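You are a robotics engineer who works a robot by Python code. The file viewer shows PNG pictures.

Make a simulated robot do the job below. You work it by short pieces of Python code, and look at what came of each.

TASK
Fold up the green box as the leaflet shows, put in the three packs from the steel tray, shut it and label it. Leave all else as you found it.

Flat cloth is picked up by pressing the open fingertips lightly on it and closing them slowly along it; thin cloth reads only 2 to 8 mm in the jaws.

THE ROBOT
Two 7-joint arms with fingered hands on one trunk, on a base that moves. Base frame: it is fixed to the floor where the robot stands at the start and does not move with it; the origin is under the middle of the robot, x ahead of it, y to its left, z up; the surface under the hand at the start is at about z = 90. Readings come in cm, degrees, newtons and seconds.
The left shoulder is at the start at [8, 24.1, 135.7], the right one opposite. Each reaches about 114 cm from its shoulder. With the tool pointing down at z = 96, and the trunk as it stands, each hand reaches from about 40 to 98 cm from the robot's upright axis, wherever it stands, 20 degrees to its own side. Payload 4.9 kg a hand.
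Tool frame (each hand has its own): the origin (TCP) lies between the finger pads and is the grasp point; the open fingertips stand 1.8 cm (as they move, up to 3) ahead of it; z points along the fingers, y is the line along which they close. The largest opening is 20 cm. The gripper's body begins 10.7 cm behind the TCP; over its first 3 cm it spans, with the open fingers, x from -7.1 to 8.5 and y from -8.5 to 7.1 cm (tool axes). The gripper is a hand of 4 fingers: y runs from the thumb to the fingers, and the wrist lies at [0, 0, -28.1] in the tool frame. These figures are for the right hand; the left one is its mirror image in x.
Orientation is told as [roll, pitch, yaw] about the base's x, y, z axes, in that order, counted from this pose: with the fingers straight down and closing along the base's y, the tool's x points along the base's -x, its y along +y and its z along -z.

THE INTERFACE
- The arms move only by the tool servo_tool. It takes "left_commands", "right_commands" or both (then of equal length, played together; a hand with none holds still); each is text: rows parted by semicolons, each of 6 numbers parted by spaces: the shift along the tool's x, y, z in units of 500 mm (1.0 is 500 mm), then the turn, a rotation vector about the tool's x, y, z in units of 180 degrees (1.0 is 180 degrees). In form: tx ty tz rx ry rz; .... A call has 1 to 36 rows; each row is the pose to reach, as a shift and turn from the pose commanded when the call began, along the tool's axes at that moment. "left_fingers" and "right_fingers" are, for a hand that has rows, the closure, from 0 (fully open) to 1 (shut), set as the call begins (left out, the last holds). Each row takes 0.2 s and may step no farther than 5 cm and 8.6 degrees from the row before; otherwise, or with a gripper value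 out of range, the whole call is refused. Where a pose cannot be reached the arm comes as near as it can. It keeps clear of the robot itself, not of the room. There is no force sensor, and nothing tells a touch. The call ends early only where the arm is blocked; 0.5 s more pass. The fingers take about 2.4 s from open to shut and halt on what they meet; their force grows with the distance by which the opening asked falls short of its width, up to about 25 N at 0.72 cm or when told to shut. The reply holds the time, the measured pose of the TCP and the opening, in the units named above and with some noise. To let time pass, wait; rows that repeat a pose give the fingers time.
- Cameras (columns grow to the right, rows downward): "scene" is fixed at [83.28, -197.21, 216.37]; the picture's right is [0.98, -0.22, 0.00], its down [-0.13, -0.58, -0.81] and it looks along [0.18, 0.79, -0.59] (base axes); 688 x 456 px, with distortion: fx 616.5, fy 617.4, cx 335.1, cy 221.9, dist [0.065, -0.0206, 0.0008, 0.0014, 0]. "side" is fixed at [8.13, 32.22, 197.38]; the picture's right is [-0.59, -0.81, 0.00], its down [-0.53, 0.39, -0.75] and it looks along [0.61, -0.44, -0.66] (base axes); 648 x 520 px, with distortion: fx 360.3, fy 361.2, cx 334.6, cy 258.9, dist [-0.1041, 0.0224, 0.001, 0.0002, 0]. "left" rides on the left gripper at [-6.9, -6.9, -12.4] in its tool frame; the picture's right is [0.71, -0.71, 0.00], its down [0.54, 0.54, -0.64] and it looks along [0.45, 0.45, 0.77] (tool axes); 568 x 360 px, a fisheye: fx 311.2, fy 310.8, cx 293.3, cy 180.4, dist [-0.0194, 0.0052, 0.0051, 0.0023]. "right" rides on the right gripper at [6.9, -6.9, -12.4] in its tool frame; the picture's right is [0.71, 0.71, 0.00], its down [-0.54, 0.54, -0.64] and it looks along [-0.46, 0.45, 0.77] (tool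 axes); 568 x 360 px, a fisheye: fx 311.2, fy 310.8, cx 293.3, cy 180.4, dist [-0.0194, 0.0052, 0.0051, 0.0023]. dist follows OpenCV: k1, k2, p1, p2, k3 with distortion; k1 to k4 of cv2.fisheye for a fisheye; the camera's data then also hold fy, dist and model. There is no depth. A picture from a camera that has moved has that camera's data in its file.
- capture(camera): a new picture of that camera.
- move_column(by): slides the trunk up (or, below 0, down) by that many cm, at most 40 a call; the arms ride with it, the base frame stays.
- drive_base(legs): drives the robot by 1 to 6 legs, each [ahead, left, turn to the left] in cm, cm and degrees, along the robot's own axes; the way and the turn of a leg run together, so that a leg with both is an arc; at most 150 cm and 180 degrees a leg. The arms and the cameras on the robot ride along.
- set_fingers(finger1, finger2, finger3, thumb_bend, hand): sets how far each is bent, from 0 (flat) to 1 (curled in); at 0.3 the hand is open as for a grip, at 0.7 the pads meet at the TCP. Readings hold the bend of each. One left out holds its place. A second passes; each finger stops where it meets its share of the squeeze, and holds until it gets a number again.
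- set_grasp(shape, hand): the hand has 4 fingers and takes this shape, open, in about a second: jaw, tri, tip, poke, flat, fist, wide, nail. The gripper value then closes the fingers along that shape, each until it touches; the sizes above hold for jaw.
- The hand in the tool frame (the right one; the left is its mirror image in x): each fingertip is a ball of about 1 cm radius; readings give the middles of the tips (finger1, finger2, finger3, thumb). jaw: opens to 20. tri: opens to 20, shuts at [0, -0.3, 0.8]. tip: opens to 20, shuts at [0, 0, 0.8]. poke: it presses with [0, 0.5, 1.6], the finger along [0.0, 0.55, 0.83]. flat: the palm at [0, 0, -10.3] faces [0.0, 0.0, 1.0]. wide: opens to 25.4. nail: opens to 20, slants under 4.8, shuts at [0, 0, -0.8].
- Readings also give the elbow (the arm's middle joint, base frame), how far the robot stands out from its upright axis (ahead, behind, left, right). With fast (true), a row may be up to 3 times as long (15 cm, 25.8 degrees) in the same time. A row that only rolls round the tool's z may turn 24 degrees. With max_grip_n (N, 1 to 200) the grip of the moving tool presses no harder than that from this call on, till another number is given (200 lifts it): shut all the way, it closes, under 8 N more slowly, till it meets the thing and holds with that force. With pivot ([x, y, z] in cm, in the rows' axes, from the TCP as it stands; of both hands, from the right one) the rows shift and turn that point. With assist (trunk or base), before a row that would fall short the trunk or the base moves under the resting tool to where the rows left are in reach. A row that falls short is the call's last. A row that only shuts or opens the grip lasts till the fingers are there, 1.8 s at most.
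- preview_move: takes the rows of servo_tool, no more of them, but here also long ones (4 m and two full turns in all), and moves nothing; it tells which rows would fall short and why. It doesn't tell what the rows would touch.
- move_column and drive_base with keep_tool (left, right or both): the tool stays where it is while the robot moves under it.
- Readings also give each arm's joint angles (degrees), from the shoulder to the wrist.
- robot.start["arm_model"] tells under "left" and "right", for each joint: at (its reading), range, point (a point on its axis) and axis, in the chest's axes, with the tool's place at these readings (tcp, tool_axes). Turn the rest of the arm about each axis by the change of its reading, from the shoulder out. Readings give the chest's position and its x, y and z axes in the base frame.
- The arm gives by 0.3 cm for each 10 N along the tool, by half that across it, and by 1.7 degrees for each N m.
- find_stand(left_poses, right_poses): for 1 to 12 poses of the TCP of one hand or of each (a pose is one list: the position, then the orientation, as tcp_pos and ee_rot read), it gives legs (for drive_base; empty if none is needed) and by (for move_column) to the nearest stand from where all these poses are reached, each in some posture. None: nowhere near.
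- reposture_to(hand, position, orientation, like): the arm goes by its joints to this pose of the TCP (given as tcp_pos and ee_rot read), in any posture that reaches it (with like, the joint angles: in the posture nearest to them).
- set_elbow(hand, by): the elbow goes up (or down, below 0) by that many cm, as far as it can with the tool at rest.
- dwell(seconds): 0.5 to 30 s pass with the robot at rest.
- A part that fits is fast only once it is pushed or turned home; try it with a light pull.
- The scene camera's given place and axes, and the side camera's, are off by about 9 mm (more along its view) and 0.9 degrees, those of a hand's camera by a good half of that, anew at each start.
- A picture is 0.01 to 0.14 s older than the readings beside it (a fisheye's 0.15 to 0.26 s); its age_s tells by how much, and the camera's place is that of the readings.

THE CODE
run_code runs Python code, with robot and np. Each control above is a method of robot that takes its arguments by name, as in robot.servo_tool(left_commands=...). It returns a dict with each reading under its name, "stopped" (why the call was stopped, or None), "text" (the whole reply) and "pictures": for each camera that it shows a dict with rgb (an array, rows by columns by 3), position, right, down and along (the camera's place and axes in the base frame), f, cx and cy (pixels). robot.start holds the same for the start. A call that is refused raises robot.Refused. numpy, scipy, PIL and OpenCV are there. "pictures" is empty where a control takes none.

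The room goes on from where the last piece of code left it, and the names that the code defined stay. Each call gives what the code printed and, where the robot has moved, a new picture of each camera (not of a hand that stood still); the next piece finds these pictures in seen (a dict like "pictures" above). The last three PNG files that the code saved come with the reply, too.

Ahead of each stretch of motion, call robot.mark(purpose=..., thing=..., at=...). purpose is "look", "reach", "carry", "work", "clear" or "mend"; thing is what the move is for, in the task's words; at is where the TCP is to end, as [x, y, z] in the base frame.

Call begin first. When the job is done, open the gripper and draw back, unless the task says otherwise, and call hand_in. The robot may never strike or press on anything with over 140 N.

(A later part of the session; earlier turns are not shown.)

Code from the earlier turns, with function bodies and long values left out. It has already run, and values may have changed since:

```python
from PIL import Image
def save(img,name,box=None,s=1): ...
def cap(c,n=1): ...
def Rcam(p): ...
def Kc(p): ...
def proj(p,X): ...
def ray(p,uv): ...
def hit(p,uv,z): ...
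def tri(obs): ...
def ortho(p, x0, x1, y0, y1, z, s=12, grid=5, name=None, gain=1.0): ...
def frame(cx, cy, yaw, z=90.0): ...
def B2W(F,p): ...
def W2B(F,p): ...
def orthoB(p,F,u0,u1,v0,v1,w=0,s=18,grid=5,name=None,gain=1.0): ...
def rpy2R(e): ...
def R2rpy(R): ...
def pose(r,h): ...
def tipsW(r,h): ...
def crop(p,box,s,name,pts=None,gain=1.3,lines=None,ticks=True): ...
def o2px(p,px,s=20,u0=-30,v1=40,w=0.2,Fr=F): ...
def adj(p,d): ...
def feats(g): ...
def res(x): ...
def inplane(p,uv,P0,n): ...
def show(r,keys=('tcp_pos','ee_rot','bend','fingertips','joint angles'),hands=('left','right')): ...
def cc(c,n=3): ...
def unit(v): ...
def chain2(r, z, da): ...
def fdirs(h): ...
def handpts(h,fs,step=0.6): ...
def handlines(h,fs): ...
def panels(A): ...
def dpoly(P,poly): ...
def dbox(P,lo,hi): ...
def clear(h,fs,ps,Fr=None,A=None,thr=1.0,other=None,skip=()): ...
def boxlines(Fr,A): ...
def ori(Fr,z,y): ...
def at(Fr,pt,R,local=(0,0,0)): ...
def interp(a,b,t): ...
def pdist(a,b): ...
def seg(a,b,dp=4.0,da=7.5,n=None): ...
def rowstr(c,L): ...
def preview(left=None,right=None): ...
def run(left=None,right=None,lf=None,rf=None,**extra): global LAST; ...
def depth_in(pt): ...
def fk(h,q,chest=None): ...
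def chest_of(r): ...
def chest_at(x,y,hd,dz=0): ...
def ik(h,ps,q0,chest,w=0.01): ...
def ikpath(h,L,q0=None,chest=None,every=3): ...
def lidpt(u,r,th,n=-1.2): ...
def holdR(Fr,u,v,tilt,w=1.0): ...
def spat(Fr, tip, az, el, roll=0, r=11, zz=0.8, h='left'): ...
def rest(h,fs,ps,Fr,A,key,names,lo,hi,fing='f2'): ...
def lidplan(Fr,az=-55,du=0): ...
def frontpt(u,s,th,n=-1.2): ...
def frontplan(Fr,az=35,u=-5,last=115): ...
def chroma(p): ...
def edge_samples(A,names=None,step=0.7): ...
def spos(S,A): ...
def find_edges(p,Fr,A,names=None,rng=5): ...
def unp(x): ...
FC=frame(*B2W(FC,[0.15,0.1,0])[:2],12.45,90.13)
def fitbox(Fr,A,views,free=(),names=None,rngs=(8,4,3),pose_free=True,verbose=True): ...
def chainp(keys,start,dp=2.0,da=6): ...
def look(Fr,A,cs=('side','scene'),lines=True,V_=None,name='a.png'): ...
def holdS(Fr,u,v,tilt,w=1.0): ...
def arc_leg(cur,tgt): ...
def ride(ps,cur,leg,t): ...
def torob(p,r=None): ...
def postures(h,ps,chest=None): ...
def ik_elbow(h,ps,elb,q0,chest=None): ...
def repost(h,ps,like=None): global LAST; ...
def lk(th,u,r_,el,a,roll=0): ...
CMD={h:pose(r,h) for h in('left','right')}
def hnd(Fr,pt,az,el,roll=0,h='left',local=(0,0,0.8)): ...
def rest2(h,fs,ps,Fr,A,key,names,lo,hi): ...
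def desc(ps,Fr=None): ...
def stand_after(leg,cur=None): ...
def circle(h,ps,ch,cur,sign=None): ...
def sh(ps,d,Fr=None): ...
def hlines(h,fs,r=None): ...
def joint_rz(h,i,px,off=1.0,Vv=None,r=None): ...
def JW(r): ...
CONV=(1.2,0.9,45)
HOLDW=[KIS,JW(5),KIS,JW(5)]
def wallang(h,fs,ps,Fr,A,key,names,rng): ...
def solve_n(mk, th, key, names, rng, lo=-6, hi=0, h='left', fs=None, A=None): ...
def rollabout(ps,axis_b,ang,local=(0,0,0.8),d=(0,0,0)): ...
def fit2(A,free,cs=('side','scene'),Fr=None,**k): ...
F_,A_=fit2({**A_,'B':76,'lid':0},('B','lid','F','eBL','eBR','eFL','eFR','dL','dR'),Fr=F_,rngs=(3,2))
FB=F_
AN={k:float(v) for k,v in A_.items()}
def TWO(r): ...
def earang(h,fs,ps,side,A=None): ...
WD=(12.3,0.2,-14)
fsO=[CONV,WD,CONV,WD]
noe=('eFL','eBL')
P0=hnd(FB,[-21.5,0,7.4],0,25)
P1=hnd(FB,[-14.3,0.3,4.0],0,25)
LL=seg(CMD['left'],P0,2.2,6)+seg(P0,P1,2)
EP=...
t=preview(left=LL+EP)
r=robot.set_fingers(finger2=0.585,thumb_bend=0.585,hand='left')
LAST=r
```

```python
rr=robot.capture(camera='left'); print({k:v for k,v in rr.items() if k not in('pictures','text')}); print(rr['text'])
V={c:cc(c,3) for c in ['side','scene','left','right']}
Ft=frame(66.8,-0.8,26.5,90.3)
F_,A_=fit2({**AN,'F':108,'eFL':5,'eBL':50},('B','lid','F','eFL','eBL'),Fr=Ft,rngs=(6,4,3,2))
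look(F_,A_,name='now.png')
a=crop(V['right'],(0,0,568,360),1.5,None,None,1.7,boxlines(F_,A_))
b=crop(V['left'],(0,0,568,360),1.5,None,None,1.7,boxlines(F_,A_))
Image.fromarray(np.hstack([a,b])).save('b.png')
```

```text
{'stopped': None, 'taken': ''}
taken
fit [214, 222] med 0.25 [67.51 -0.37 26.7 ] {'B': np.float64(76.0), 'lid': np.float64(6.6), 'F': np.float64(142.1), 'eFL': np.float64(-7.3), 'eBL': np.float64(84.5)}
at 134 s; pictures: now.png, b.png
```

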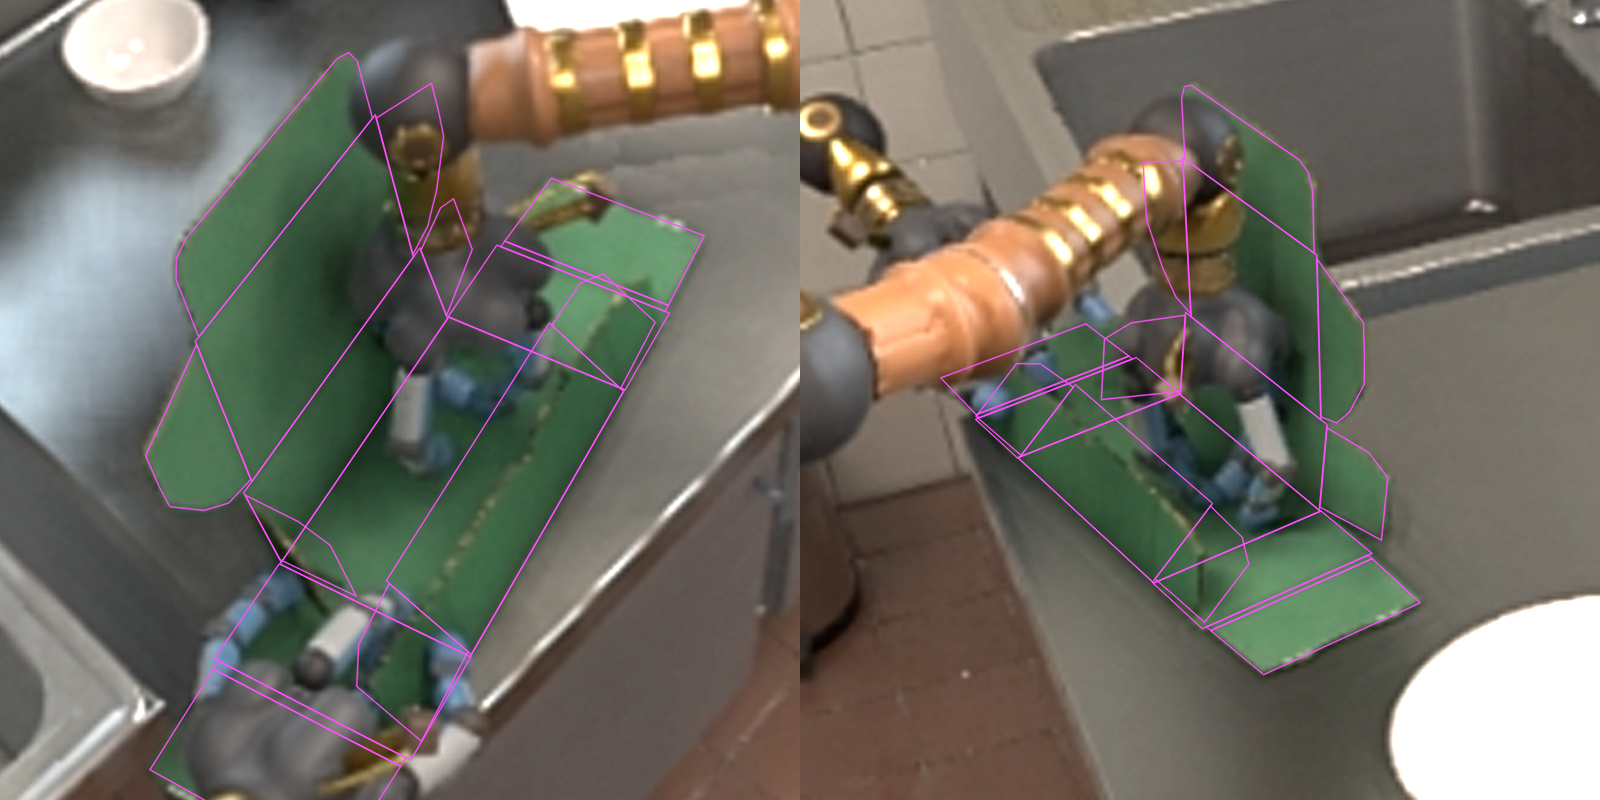

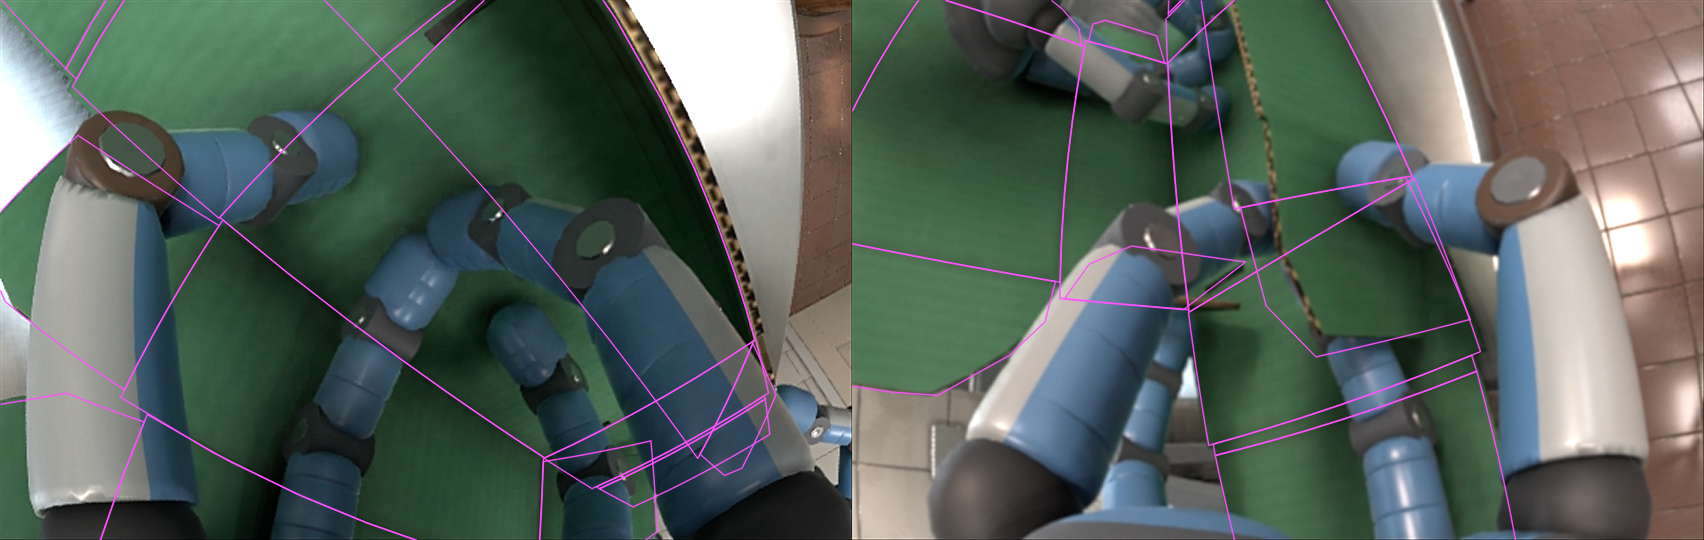

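```python
import re,json
def tips_now():
    t=robot.preview_move(right_commands='0 0 0 0 0 0',left_commands='0 0 0 0 0 0')['text']
    return {h:np.array(json.loads(re.search(h+r' fingertips[^:]*: (\[\[.*\]\])',t).group(1))) for h in('left','right')}
FB=F_
tn=tips_now(); print(W2B(FB,tn['left']),W2B(FB,tn['right'])); print((tn['left']-CMD['left'][0])@CMD['left'][1])
V={c:cc(c,3) for c in ['side','scene','left','right']}
A_={**A_,'F':108,'eFL':5,'eBL':55}
F_,A_=fitbox(FB,A_,[V['side'],V['scene']],free=('F','eFL','eBL','eFR'),rngs=(2,1.5),pose_free=False)
c='side'; uv=proj(V[c],B2W(FB,[-12,0,4])); 
a=crop(V[c],(uv[0]-40,uv[1]-40,uv[0]+40,uv[1]+40),10.01,None,None,1.9,None)[:800,:800]
b=crop(V[c],(uv[0]-40,uv[1]-40,uv[0]+40,uv[1]+40),10.01,None,None,1.9,boxlines(FB,A_))[:800,:800]
Image.fromarray(np.hstack([a,b])).save('a.png')
a=crop(V['left'],(100,0,568,360),2,None,None,2.2,None)
b=crop(V['left'],(100,0,568,360),2,None,None,2.2,boxlines(FB,A_))
Image.fromarray(np.hstack([a,b])).save('b.png')
print(W2B(FC,FB['o']), [np.round(W2B(FC,B2W(FB,p))[:2],1) for p in [(-11.15,-7.1,0),(-11.15,7.1,0),(-18.6,-7.1,0),(-18.6,7.1,0),(-26.3,-6.5,0),(-26.3,6.5,0)]])
```

```text
[[-13.    -2.99   4.8 ]
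 [-13.84   4.26   3.6 ]
 [-13.94  -3.08   3.1 ]
 [-13.19  -6.48   4.  ]] [[5.25 0.81 0.4 ]
 [0.24 1.09 0.3 ]
 [5.17 2.2  0.3 ]
 [9.91 2.05 0.2 ]]
[[-1.01 -0.1   1.06]
 [ 0.05  7.19  1.63]
 [ 0.93 -0.07  0.93]
 [-0.02 -3.54  0.85]]
fit [205, 213] med 0.21 [67.51 -0.37 26.7 ] {'F': np.float64(104.7), 'eFL': np.float64(14.9), 'eBL': np.float64(62.9), 'eFR': np.float64(-3.2)}
[17.75 12.49  0.17] [array([8.7, 2.9]), array([ 5.2, 16.6]), array([1.5, 1. ]), array([-2. , 14.8]), array([-6.1, -0.3]), array([-9.3, 12.3])]
at 134 s; pictures: scene, side, a.png, b.png
```

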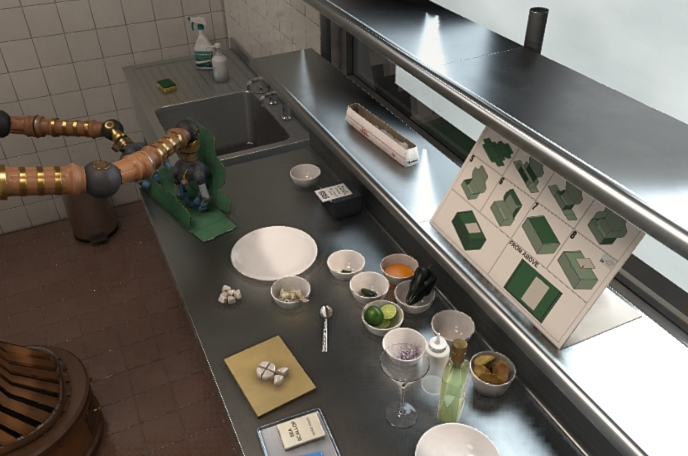

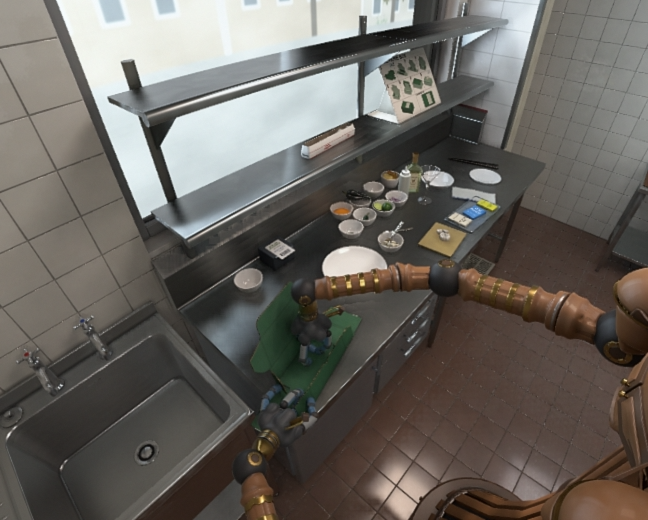

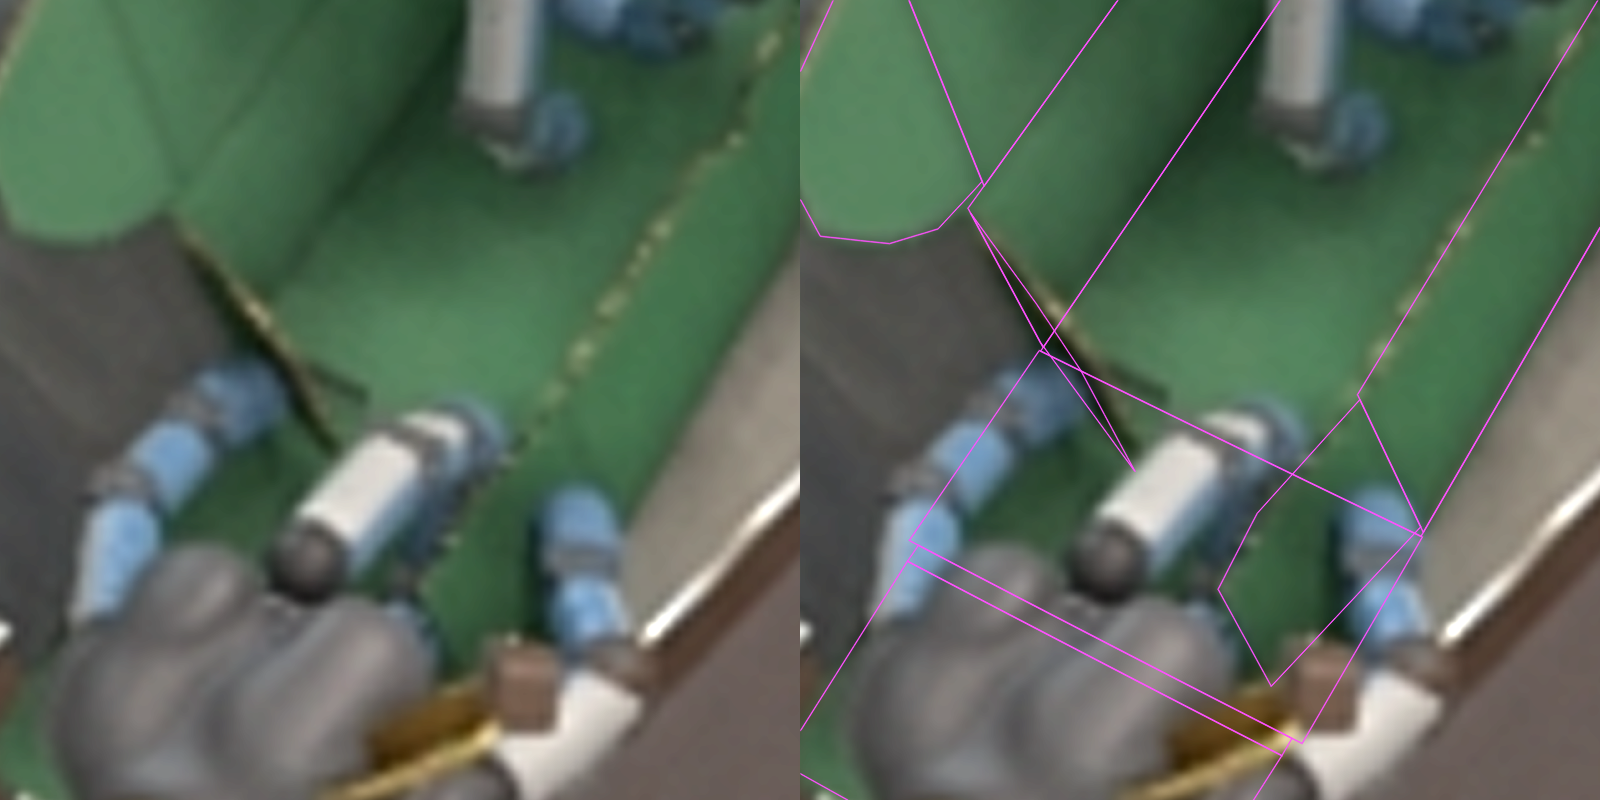

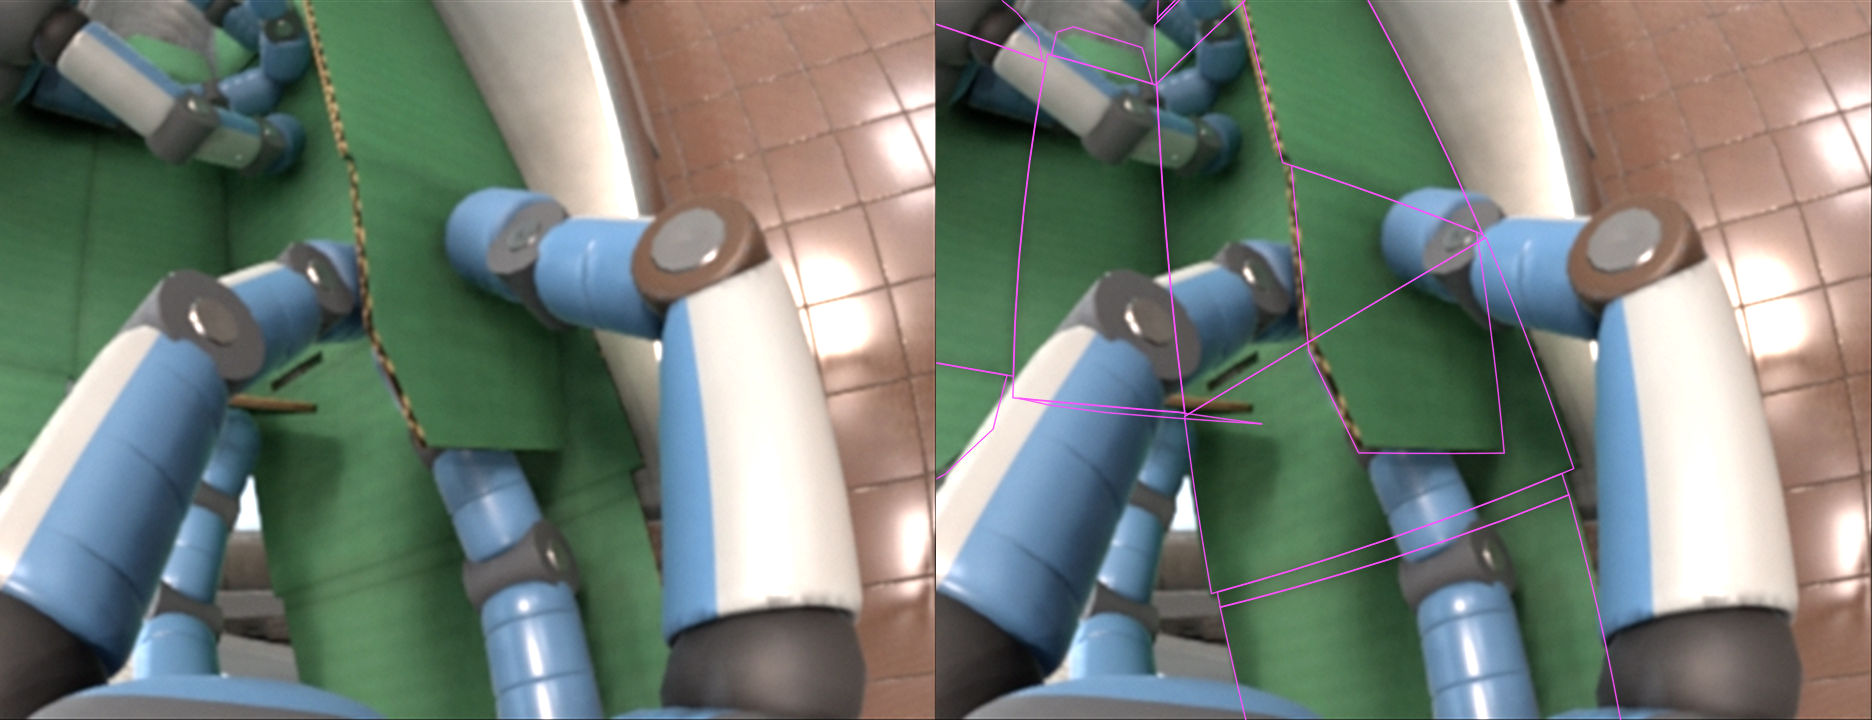

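```python
AN={k:float(v) for k,v in A_.items()}
print(desc(CMD['left']))
K=[hnd(FB,[u,v,w],az,el) for u,v,w,az,el in[(-14.3,-3.1,3.5,6,30),(-15.0,-3.0,3.0,5,35),(-15.2,-2.5,2.7,4,38),(-15.1,-1.7,2.7,3,38),(-14.9,-0.8,2.7,1.5,38),(-14.6,0,2.7,0,38)]]
fsN=[CONV,JW(7),CONV,JW(3.6)]
for ps in K: print(desc(ps)[:40],earang('left',fsN,ps,'L',{**AN,'F':86}),clear('left',fsN,ps,FB,{**AN,'F':86},1.0,skip=noe))
t=preview(left=K); print(t)
```

```text
tip [-13.7  -3.    4. ] az 7 el 25 y [-0.12  0.99  0.  ]
tip [-14.3  -3.1   3.5] az 6 el 30 y [-0 [(73, 'eFL', 'f0d', array([-13.6,  -3. ,   4.5])), (57, 'eBL', 'f1d', array([-15. ,   3.9,   3.5]))] {'counter': (0.83, 'f2m'), 'oL': (0.58, 'f2m'), 'sL': (0.69, 'f2m'), 'iL': (0.75, 'f2m')}
tip [-15.  -3.   3.] az 5 el 35 y [-0.09 [(66, 'eFL', 'f0d', array([-14.2,  -2.9,   3.9])), (51, 'eBL', 'f1d', array([-15.6,   4. ,   3. ]))] {'counter': (0.61, 'f2m'), 'oL': (0.36, 'f2m'), 'sL': (0.4, 'f2m'), 'iL': (0.51, 'f2m')}
tip [-15.2  -2.5   2.7] az 4 el 38 y [-0 [(67, 'eFL', 'f0d', array([-14.4,  -2.4,   3.6])), (46, 'eBL', 'f1d', array([-15.7,   4.5,   2.7]))] {'counter': (0.48, 'f2m'), 'oL': (0.23, 'f2m'), 'sL': (0.24, 'f2m'), 'iL': (0.37, 'f2m')}
tip [-15.1  -1.7   2.7] az 3 el 38 y [-0 [(71, 'eFL', 'f0d', array([-14.3,  -1.7,   3.6])), (42, 'eBL', 'f1d', array([-15.5,   5.3,   2.7]))] {'counter': (0.48, 'f2m'), 'oL': (0.23, 'f2m'), 'sL': (0.24, 'f2m'), 'iL': (0.38, 'f2m')}
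tip [-14.9  -0.8   2.7] az 1 el 38 y [-0 [(73, 'eFL', 'f0d', array([-14.1,  -0.8,   3.6])), (36, 'eBL', 'f1d', array([-15.1,   6.2,   2.7]))] {'counter': (0.48, 'f2m'), 'oL': (0.23, 'f2m'), 'sL': (0.28, 'f2m'), 'iL': (0.42, 'f2m')}
tip [-14.6  -0.    2.7] az -0 el 38 y [0 [(59, 'eFL', 'f3d', array([-14.6,  -3.6,   2.7])), (31, 'eBL', 'f1d', array([-14.6,   7. ,   2.7]))] {'counter': (0.48, 'f2m'), 'oL': (0.23, 'f2m'), 'sL': (0.37, 'f2m'), 'iL': (0.51, 'f2m')}
every row is in reach
left fingertips at the last pose, as now bent (base frame): [[61.3, 11.9, 93.7], [67.7, 15.3, 92.5], [60.7, 13.1, 92.2], [57.8, 11.0, 93.0]]
at 134 s; pictures: scene, side
```

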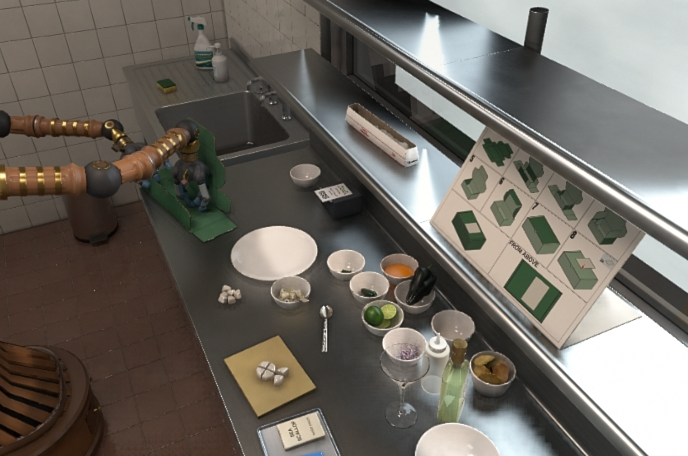

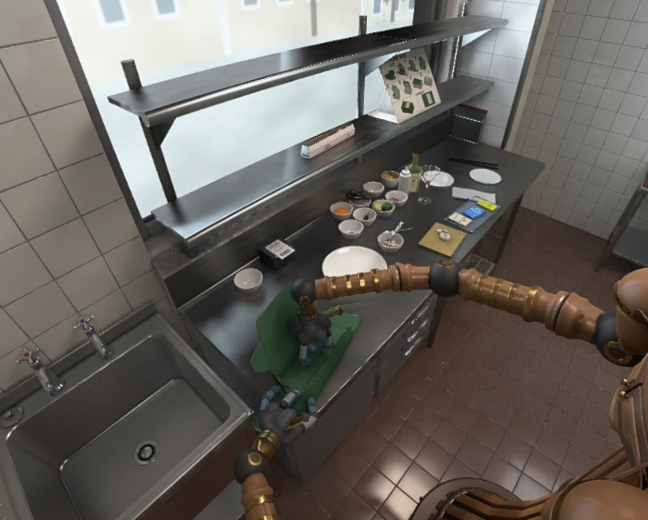

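```python
K=[hnd(FB,[u,v,w],az,el) for u,v,w,az,el in[(-14.3,-3.1,3.6,6,30),(-14.9,-3.0,3.1,5,35),(-15.0,-2.5,2.85,4,38),(-14.9,-1.7,2.85,3,38),(-14.7,-0.8,2.85,1.5,38),(-14.4,0,2.85,0,38)]]
robot.mark(purpose="mend",thing="fold left ears in",at=[float(x) for x in K[-1][0]])
r=robot.set_fingers(finger2=0.48,thumb_bend=0.575,hand='left'); print(r['left_bend'],r['left_fingertips'])
r=run(left=K); print(r['left_bend'],r['left_fingertips'])
V={c:cc(c,2) for c in ['side','scene','left','right']}
F_,A_=fit2({**AN,'F':86,'eFL':55,'eBL':45},('B','lid','F','eFL','eBL'),rngs=(4,3,2))
look(F_,A_,name='now.png')
```

```text
[0.7, 0.41, 0.7, 0.58] [[-1.04, 0.0, 0.93], [-0.16, 8.23, 0.89], [1.01, 0.04, 0.8], [-0.02, -3.81, 0.75]]
left err [-0.18 -0.07  0.01] 0.4 pos [60.58 12.98 93.65] j [55.6, 66.5, -94.5, 83.5, 114.2, -54.2, 22.2]
[0.7, 0.41, 0.7, 0.57] [[-1.04, 0.0, 0.93], [-0.45, 8.35, 0.73], [0.89, 0.05, 0.75], [-0.01, -3.94, 0.79]]
fit [240, 224] med 0.22 [67.66 -0.04 25.74] {'B': np.float64(76.5), 'lid': np.float64(7.6), 'F': np.float64(73.1), 'eFL': np.float64(62.5), 'eBL': np.float64(33.5)}
at 137 s; pictures: scene, right, left, side, now.png
```

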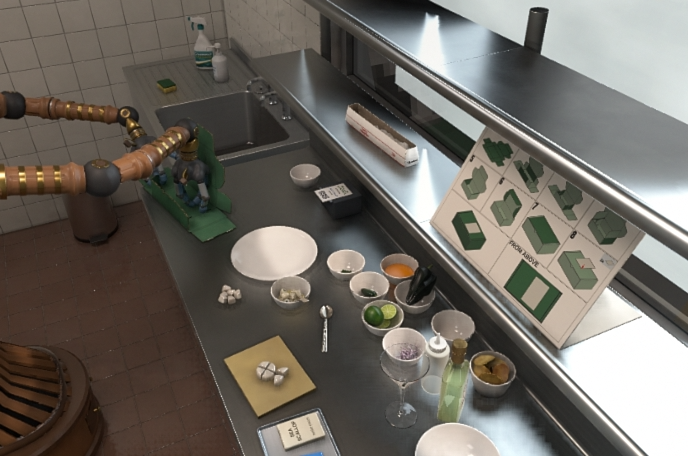

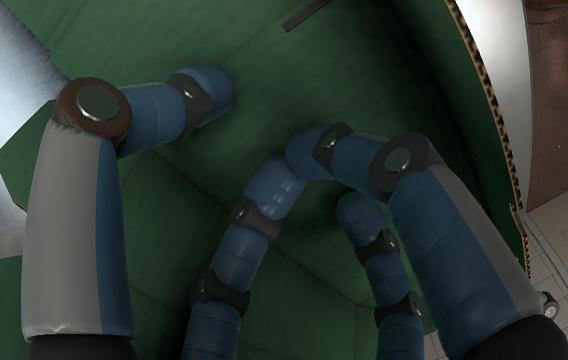

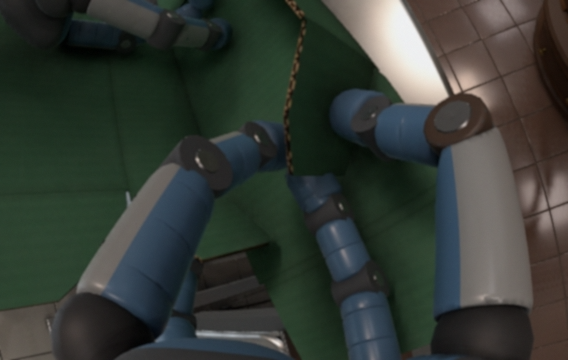

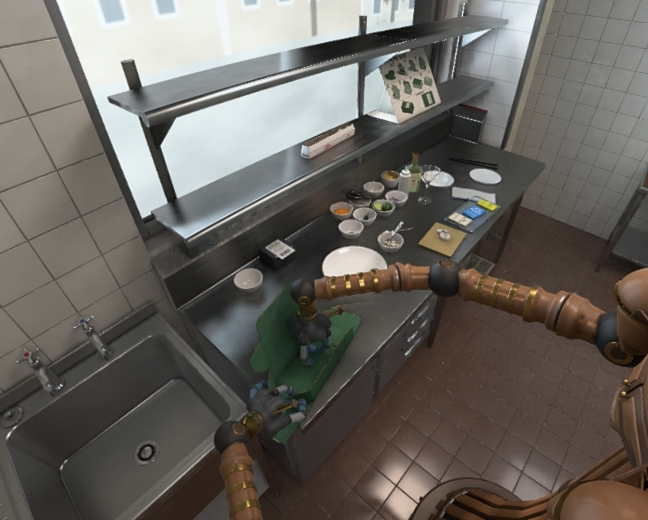

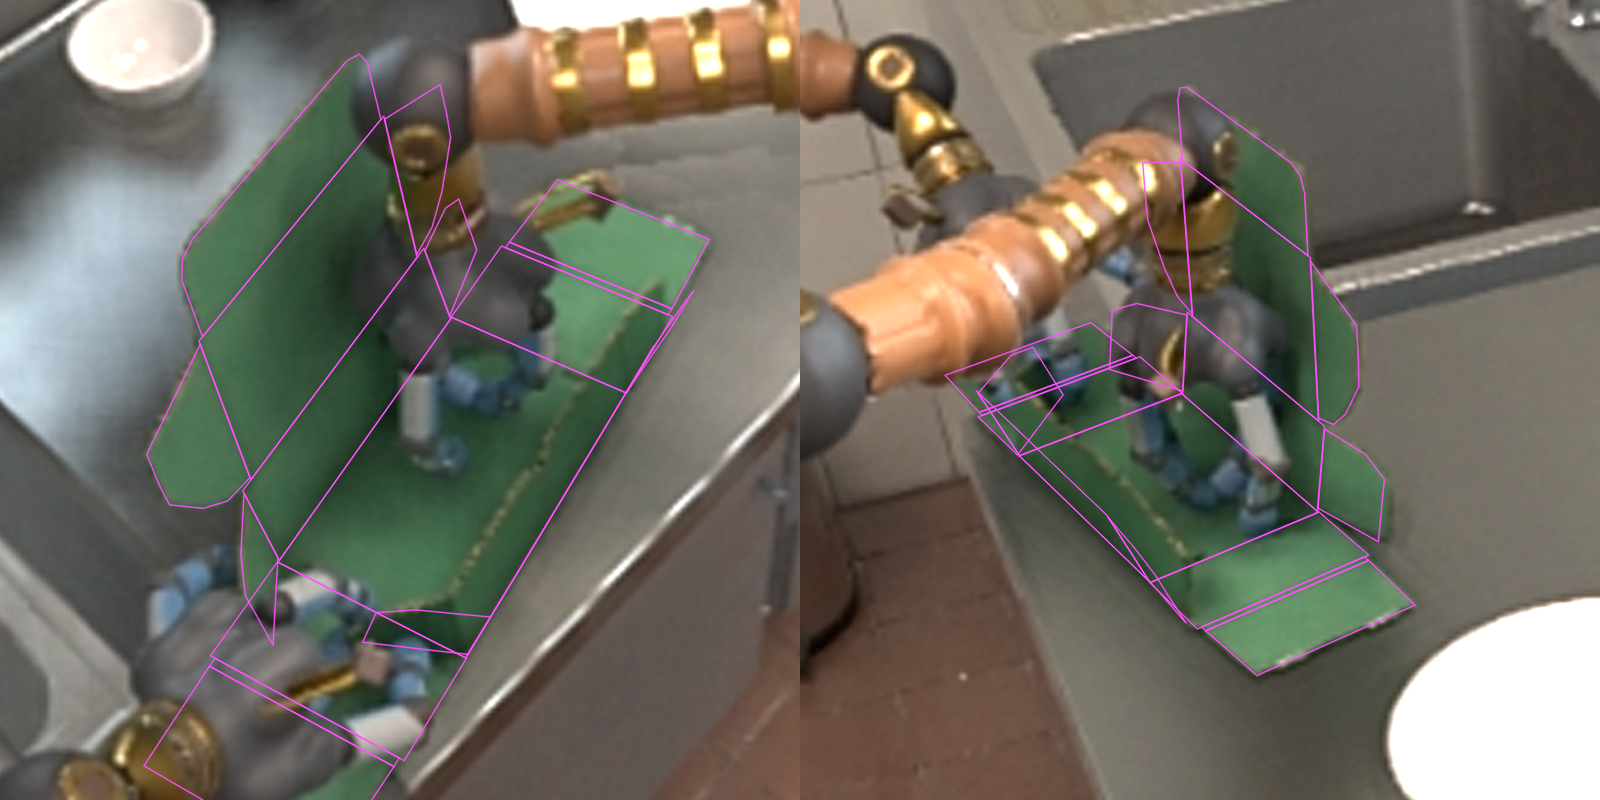

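```python
FB=F_
robot.mark(purpose="work",thing="fold left ears in",at=[float(x) for x in B2W(FB,[-7,0,4.5])])
r=robot.set_fingers(finger2=0.585,hand='left'); LAST=r; print(r['left_bend'],r['left_fingertips'])
tn=tips_now(); print(W2B(FB,tn['left'])); print((tn['left']-CMD['left'][0])@CMD['left'][1])
V={c:cc(c,2) for c in ['side','scene','left','right']}
F_,A_=fit2({**AN,'F':93,'eFL':55,'eBL':55},('B','lid','F','eFL','eBL'),rngs=(3,2))
look(F_,A_,name='now.png')
a=crop(V['left'],(50,0,518,360),2,None,None,2.2,None)
b=crop(V['left'],(50,0,518,360),2,None,None,2.2,boxlines(F_,A_))
Image.fromarray(np.hstack([a,b])).save('b.png')
```

```text
[0.7, 0.47, 0.7, 0.57] [[-1.04, 0.0, 0.93], [0.2, 6.74, 1.02], [0.99, 0.02, 0.81], [-0.05, -3.91, 0.66]]
[[-13.29  -0.54   3.6 ]
 [-14.11   6.29   2.6 ]
 [-14.63  -0.56   2.  ]
 [-14.04  -4.4    2.9 ]]
[[-1.12 -0.04  1.02]
 [ 0.09  6.81  1.09]
 [ 0.96 -0.03  0.95]
 [-0.07 -3.88  0.81]]
fit [242, 194] med 0.23 [67.68 -0.03 25.72] {'B': np.float64(76.4), 'lid': np.float64(7.9), 'F': np.float64(73.7), 'eFL': np.float64(62.8), 'eBL': np.float64(48.8)}
at 139 s; pictures: scene, side, now.png, b.png
```

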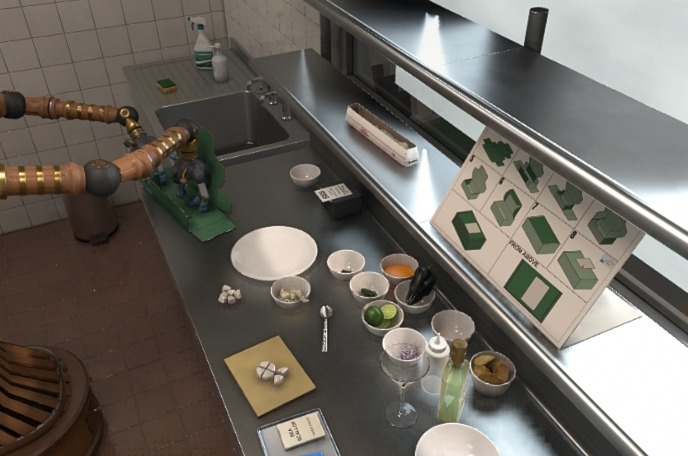

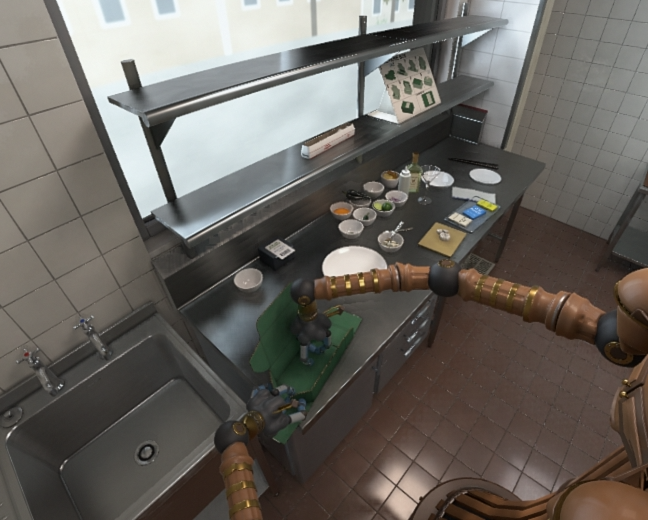

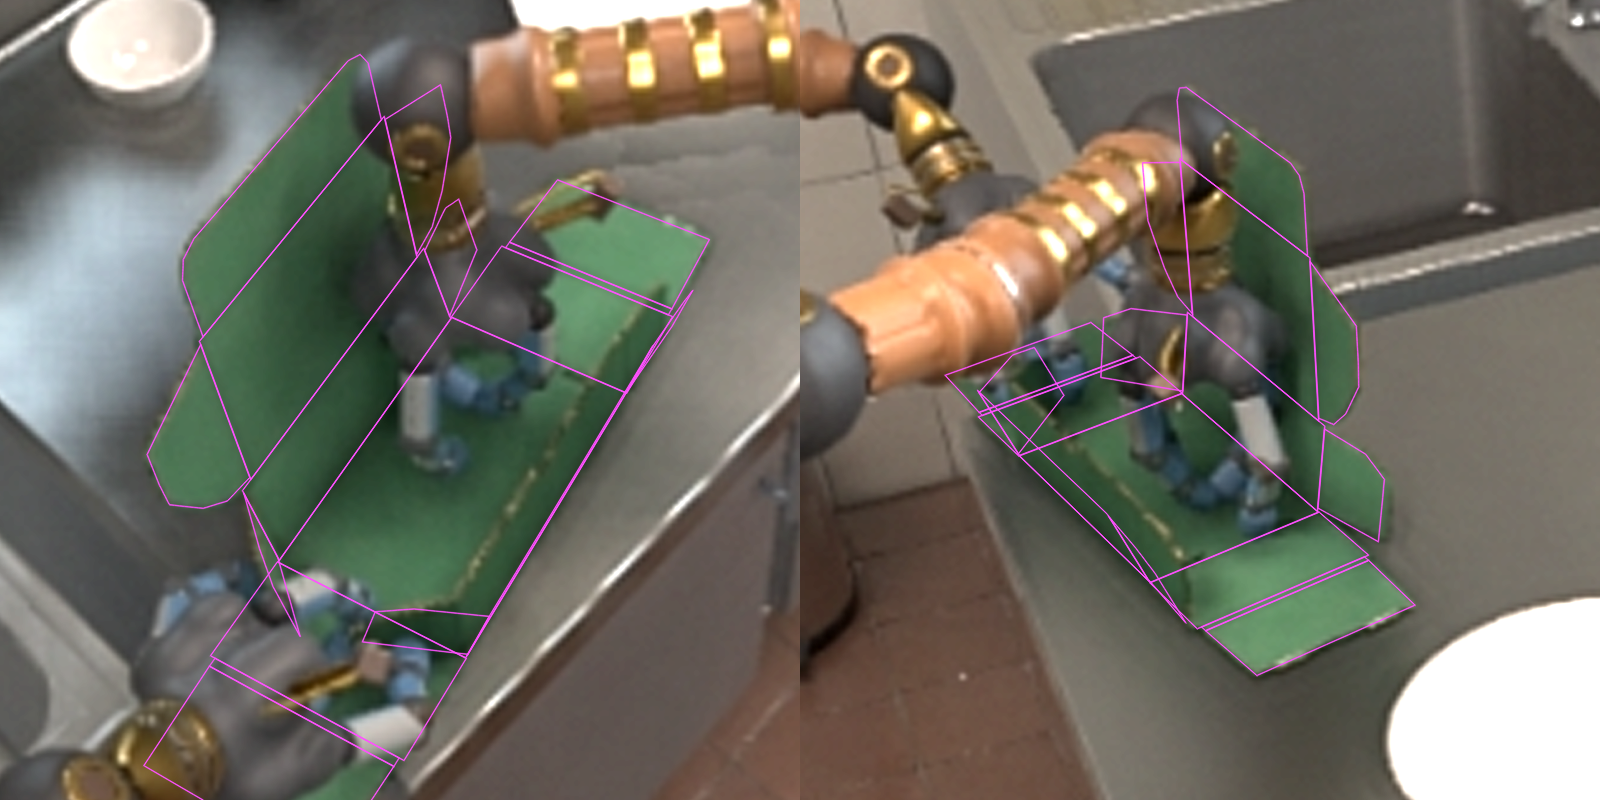

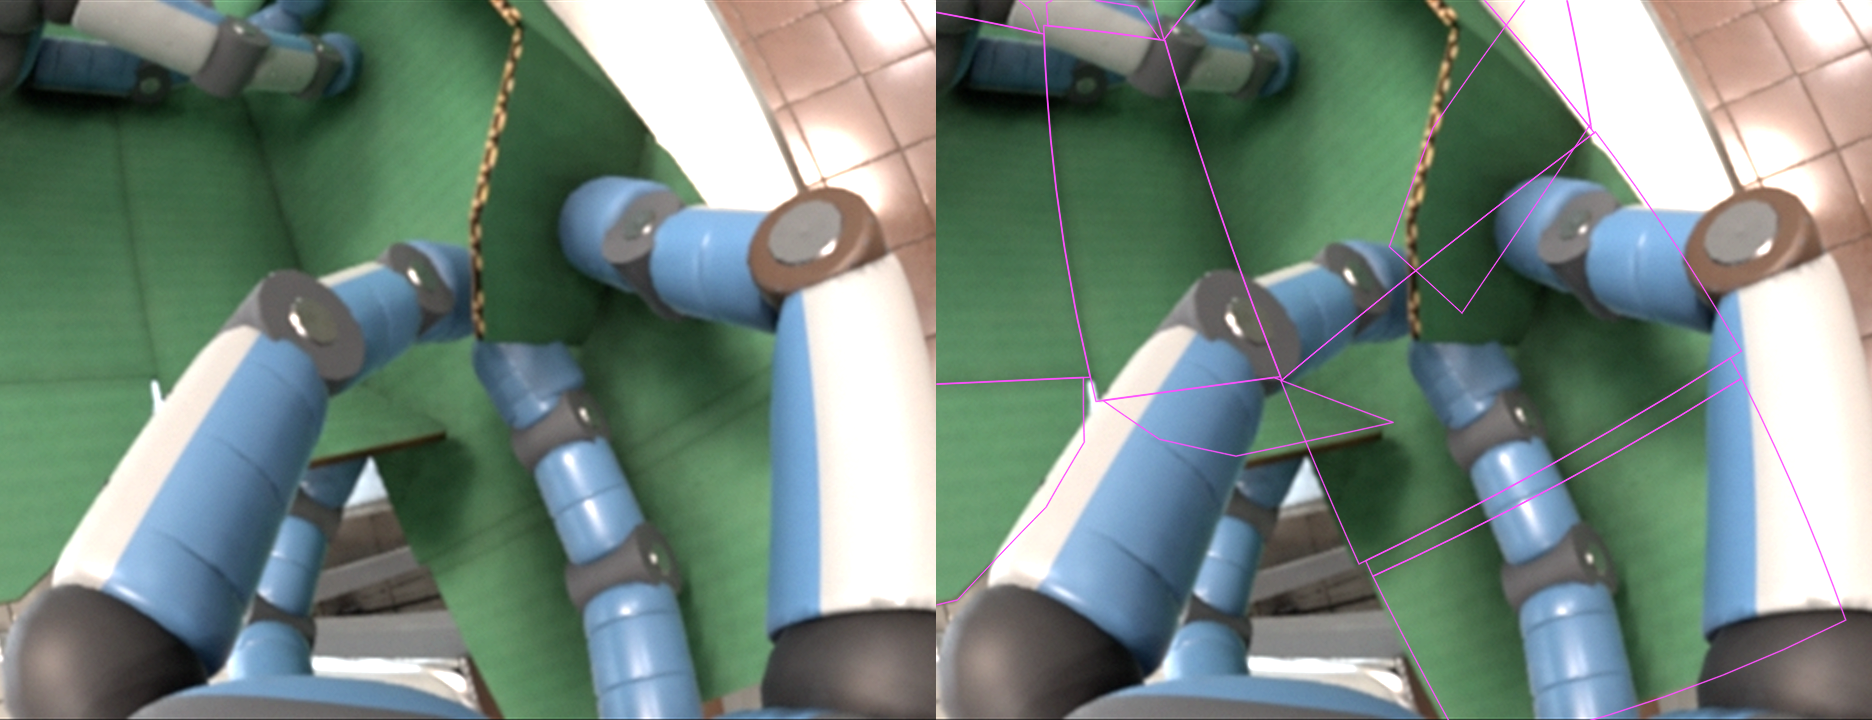

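```python
r=robot.set_fingers(finger2=0.6,hand='left'); LAST=r; print(r['clock'],r['left_bend'],r['left_fingertips'],r['text'][:300])
tn=tips_now(); print(W2B(FB,tn['left'])); print((tn['left']-CMD['left'][0])@CMD['left'][1])
```

```text
139.5 [0.7, 0.49, 0.7, 0.57] [[-1.04, 0.0, 0.93], [0.11, 6.19, 1.03], [0.99, 0.02, 0.81], [-0.05, -4.04, 0.77]] clock: 139.5
left_tcp_pos: [60.61, 13.1, 93.58]
left_ee_rot: [0.0, -52.0, -63.5]
left_gripper_width: 2.58
left_shape: fingers
left_bend: [0.7, 0.49, 0.7, 0.57]
left_fingertips: [[-1.04, 0.0, 0.93], [0.11, 6.19, 1.03], [0.99, 0.02, 0.81], [-0.05, -4.04, 0.77]]
left_joint angles: [55.7, 66.5, -94.6, 8
[[-13.29  -0.54   3.6 ]
 [-13.96   5.67   2.6 ]
 [-14.63  -0.56   2.  ]
 [-13.99  -4.53   2.9 ]]
[[-1.12 -0.04  1.02]
 [ 0.01  6.18  1.19]
 [ 0.96 -0.03  0.95]
 [-0.1  -4.01  0.85]]
at 140 s; pictures: scene, side
```

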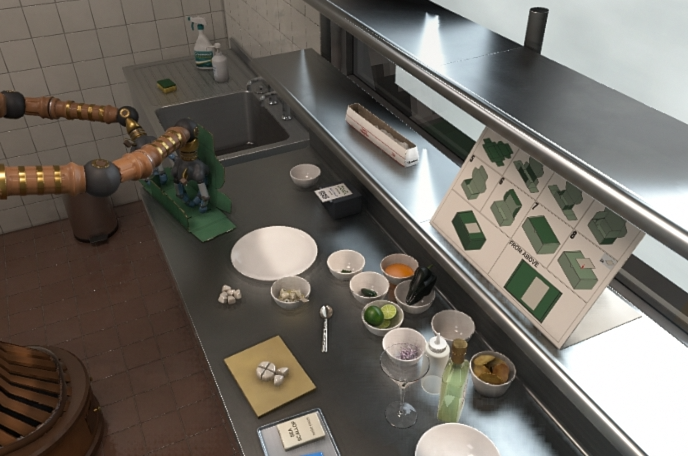

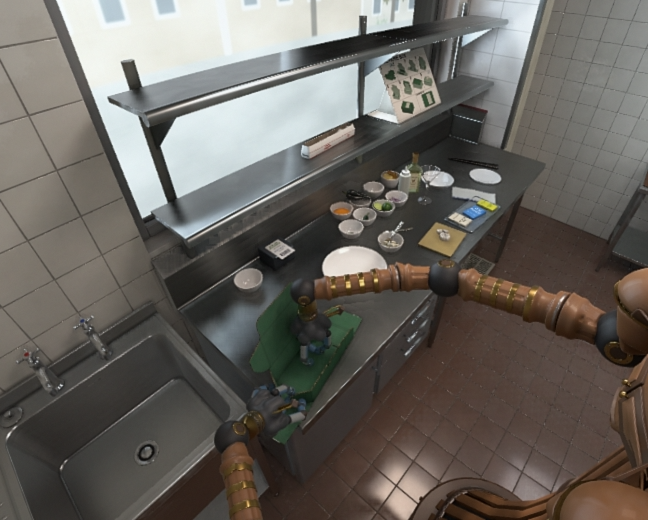

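```python
FB=F_; print(desc(CMD['left']))
k=hnd(FB,[-15.2,0.25,3.0],0,37)
r=run(left=seg(CMD['left'],k,n=2)+[k]*3); print(r['left_bend'],r['left_fingertips'])
tn=tips_now(); print(W2B(FB,tn['left'])); print((tn['left']-CMD['left'][0])@CMD['left'][1])
V={c:cc(c,2) for c in ['side','scene','left','right']}
A_={**AN,'F':90,'eFL':52,'eBL':55,'B':76.5,'lid':7.7}
a=crop(V['left'],(50,0,518,360),2,None,None,2.2,None)
b=crop(V['left'],(50,0,518,360),2,None,None,2.2,boxlines(FB,A_))
Image.fromarray(np.hstack([a,b])).save('b.png')
```

```text
tip [-14.2  -0.5   2.8] az 1 el 38 y [-0.02  1.    0.  ]
left err [ 0.09 -0.01 -0.01] 0.2 pos [61.12 14.34 93.77] j [55.0, 65.8, -92.8, 80.4, 115.9, -56.9, 19.1]
[0.7, 0.53, 0.7, 0.59] [[-1.04, 0.0, 0.93], [-0.27, 5.23, 1.06], [0.99, 0.02, 0.81], [0.01, -3.46, 0.7]]
[[-14.38   0.17   3.7 ]
 [-14.72   5.22   3.1 ]
 [-15.67   0.24   2.2 ]
 [-15.17  -3.33   3.  ]]
[[-1.06 -0.08  1.04]
 [-0.37  4.97  1.12]
 [ 0.92 -0.01  0.9 ]
 [-0.02 -3.58  0.82]]
at 141 s; pictures: scene, left, side, b.png
```

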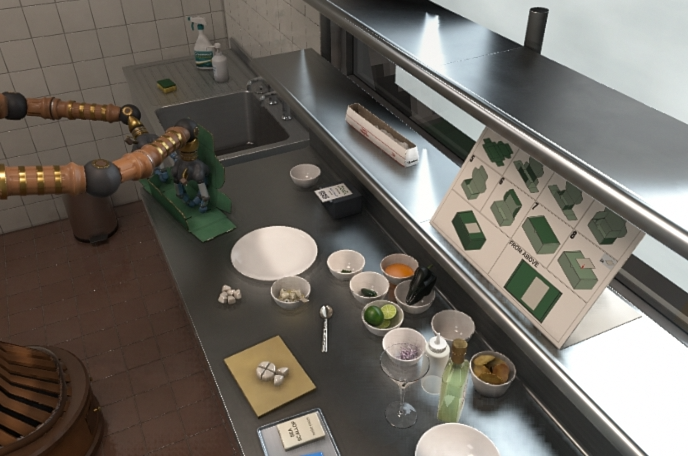

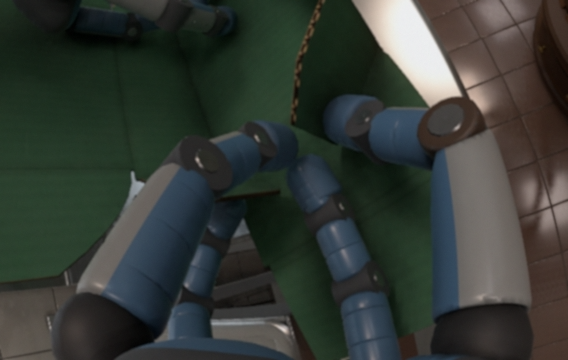

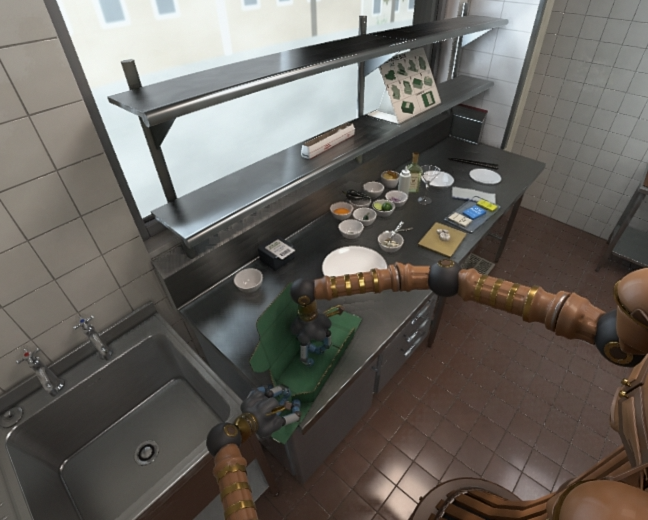

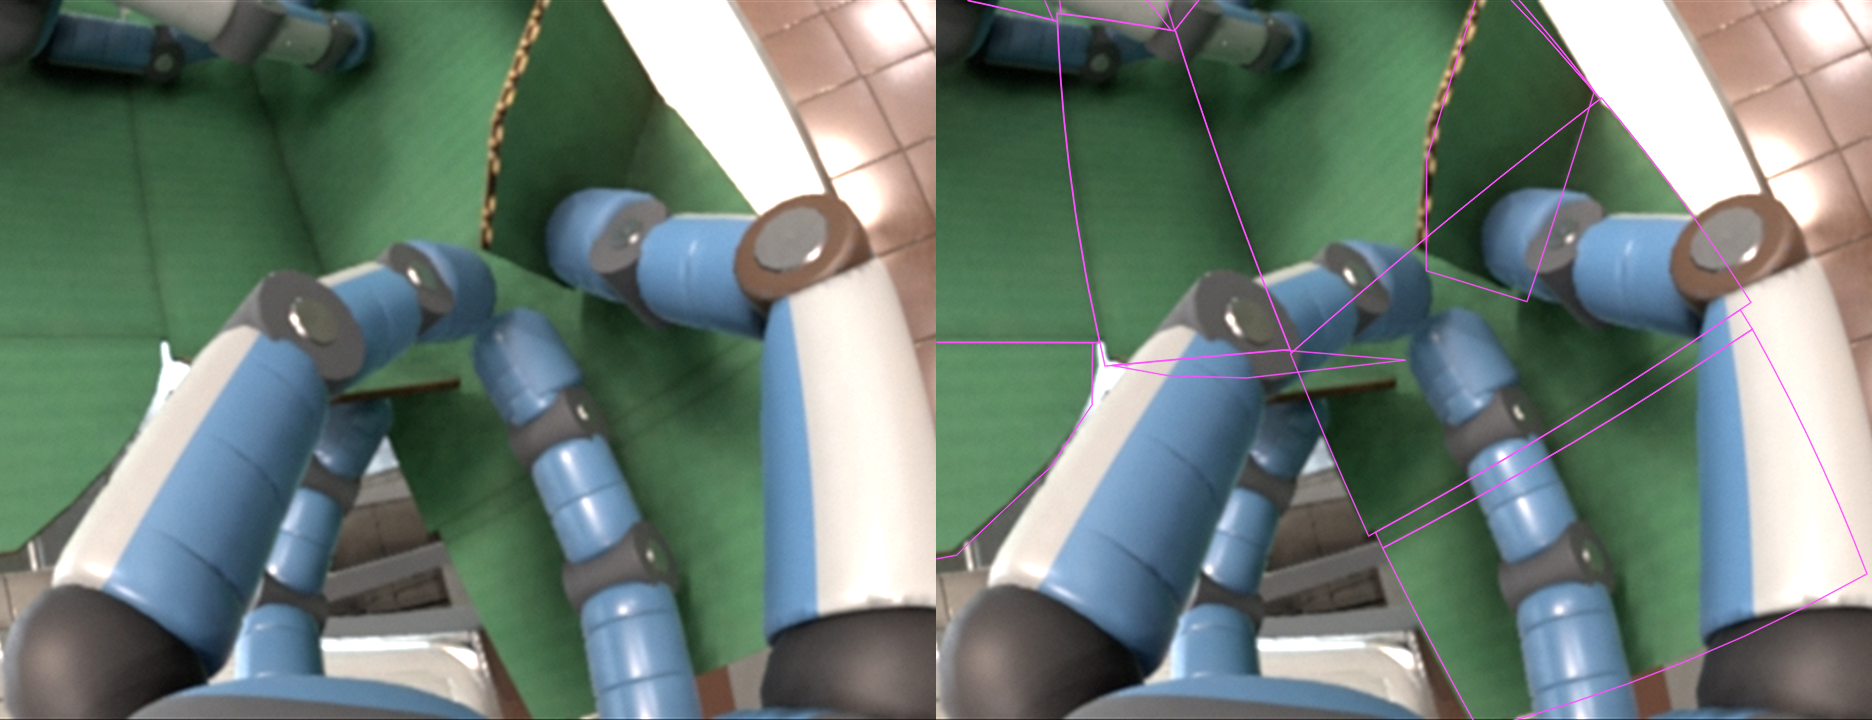

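```python
K=[hnd(FB,[u,v,w],0,el) for u,v,w,el in[(-14.4,0.1,3.1,36),(-13.6,0,3.2,35),(-12.8,0,3.3,34),(-12,0,3.4,34),(-11.2,0,3.5,34),(-10.4,0,3.6,35)]]
r=run(left=K); print(r['left_bend'],r['left_fingertips'])
V={c:cc(c,2) for c in ['side','scene','left','right']}
F_,A_=fit2({**AN,'F':78,'eFL':110,'eBL':110},('B','lid','F','eFL','eBL'),rngs=(4,3,2))
look(F_,A_,name='now.png')
a=crop(V['left'],(50,0,518,360),2,None,None,2.2,None)
b=crop(V['left'],(50,0,518,360),2,None,None,2.2,boxlines(F_,A_))
Image.fromarray(np.hstack([a,b])).save('b.png')
```

```text
left err [ 0.09 -0.02 -0.15] 0.2 pos [62.97  9.91 94.21] j [52.0, 65.0, -92.6, 81.5, 115.2, -53.3, 21.5]
[0.7, 0.54, 0.7, 0.58] [[-1.04, 0.0, 0.93], [-0.32, 4.89, 0.96], [0.99, 0.02, 0.81], [-0.01, -3.63, 0.74]]
fit [163, 144] med 0.33 [67.76  0.02 25.86] {'B': np.float64(76.9), 'lid': np.float64(7.4), 'F': np.float64(77.3), 'eFL': np.float64(101.9), 'eBL': np.float64(98.1)}
at 143 s; pictures: scene, left, side, now.png, b.png
```

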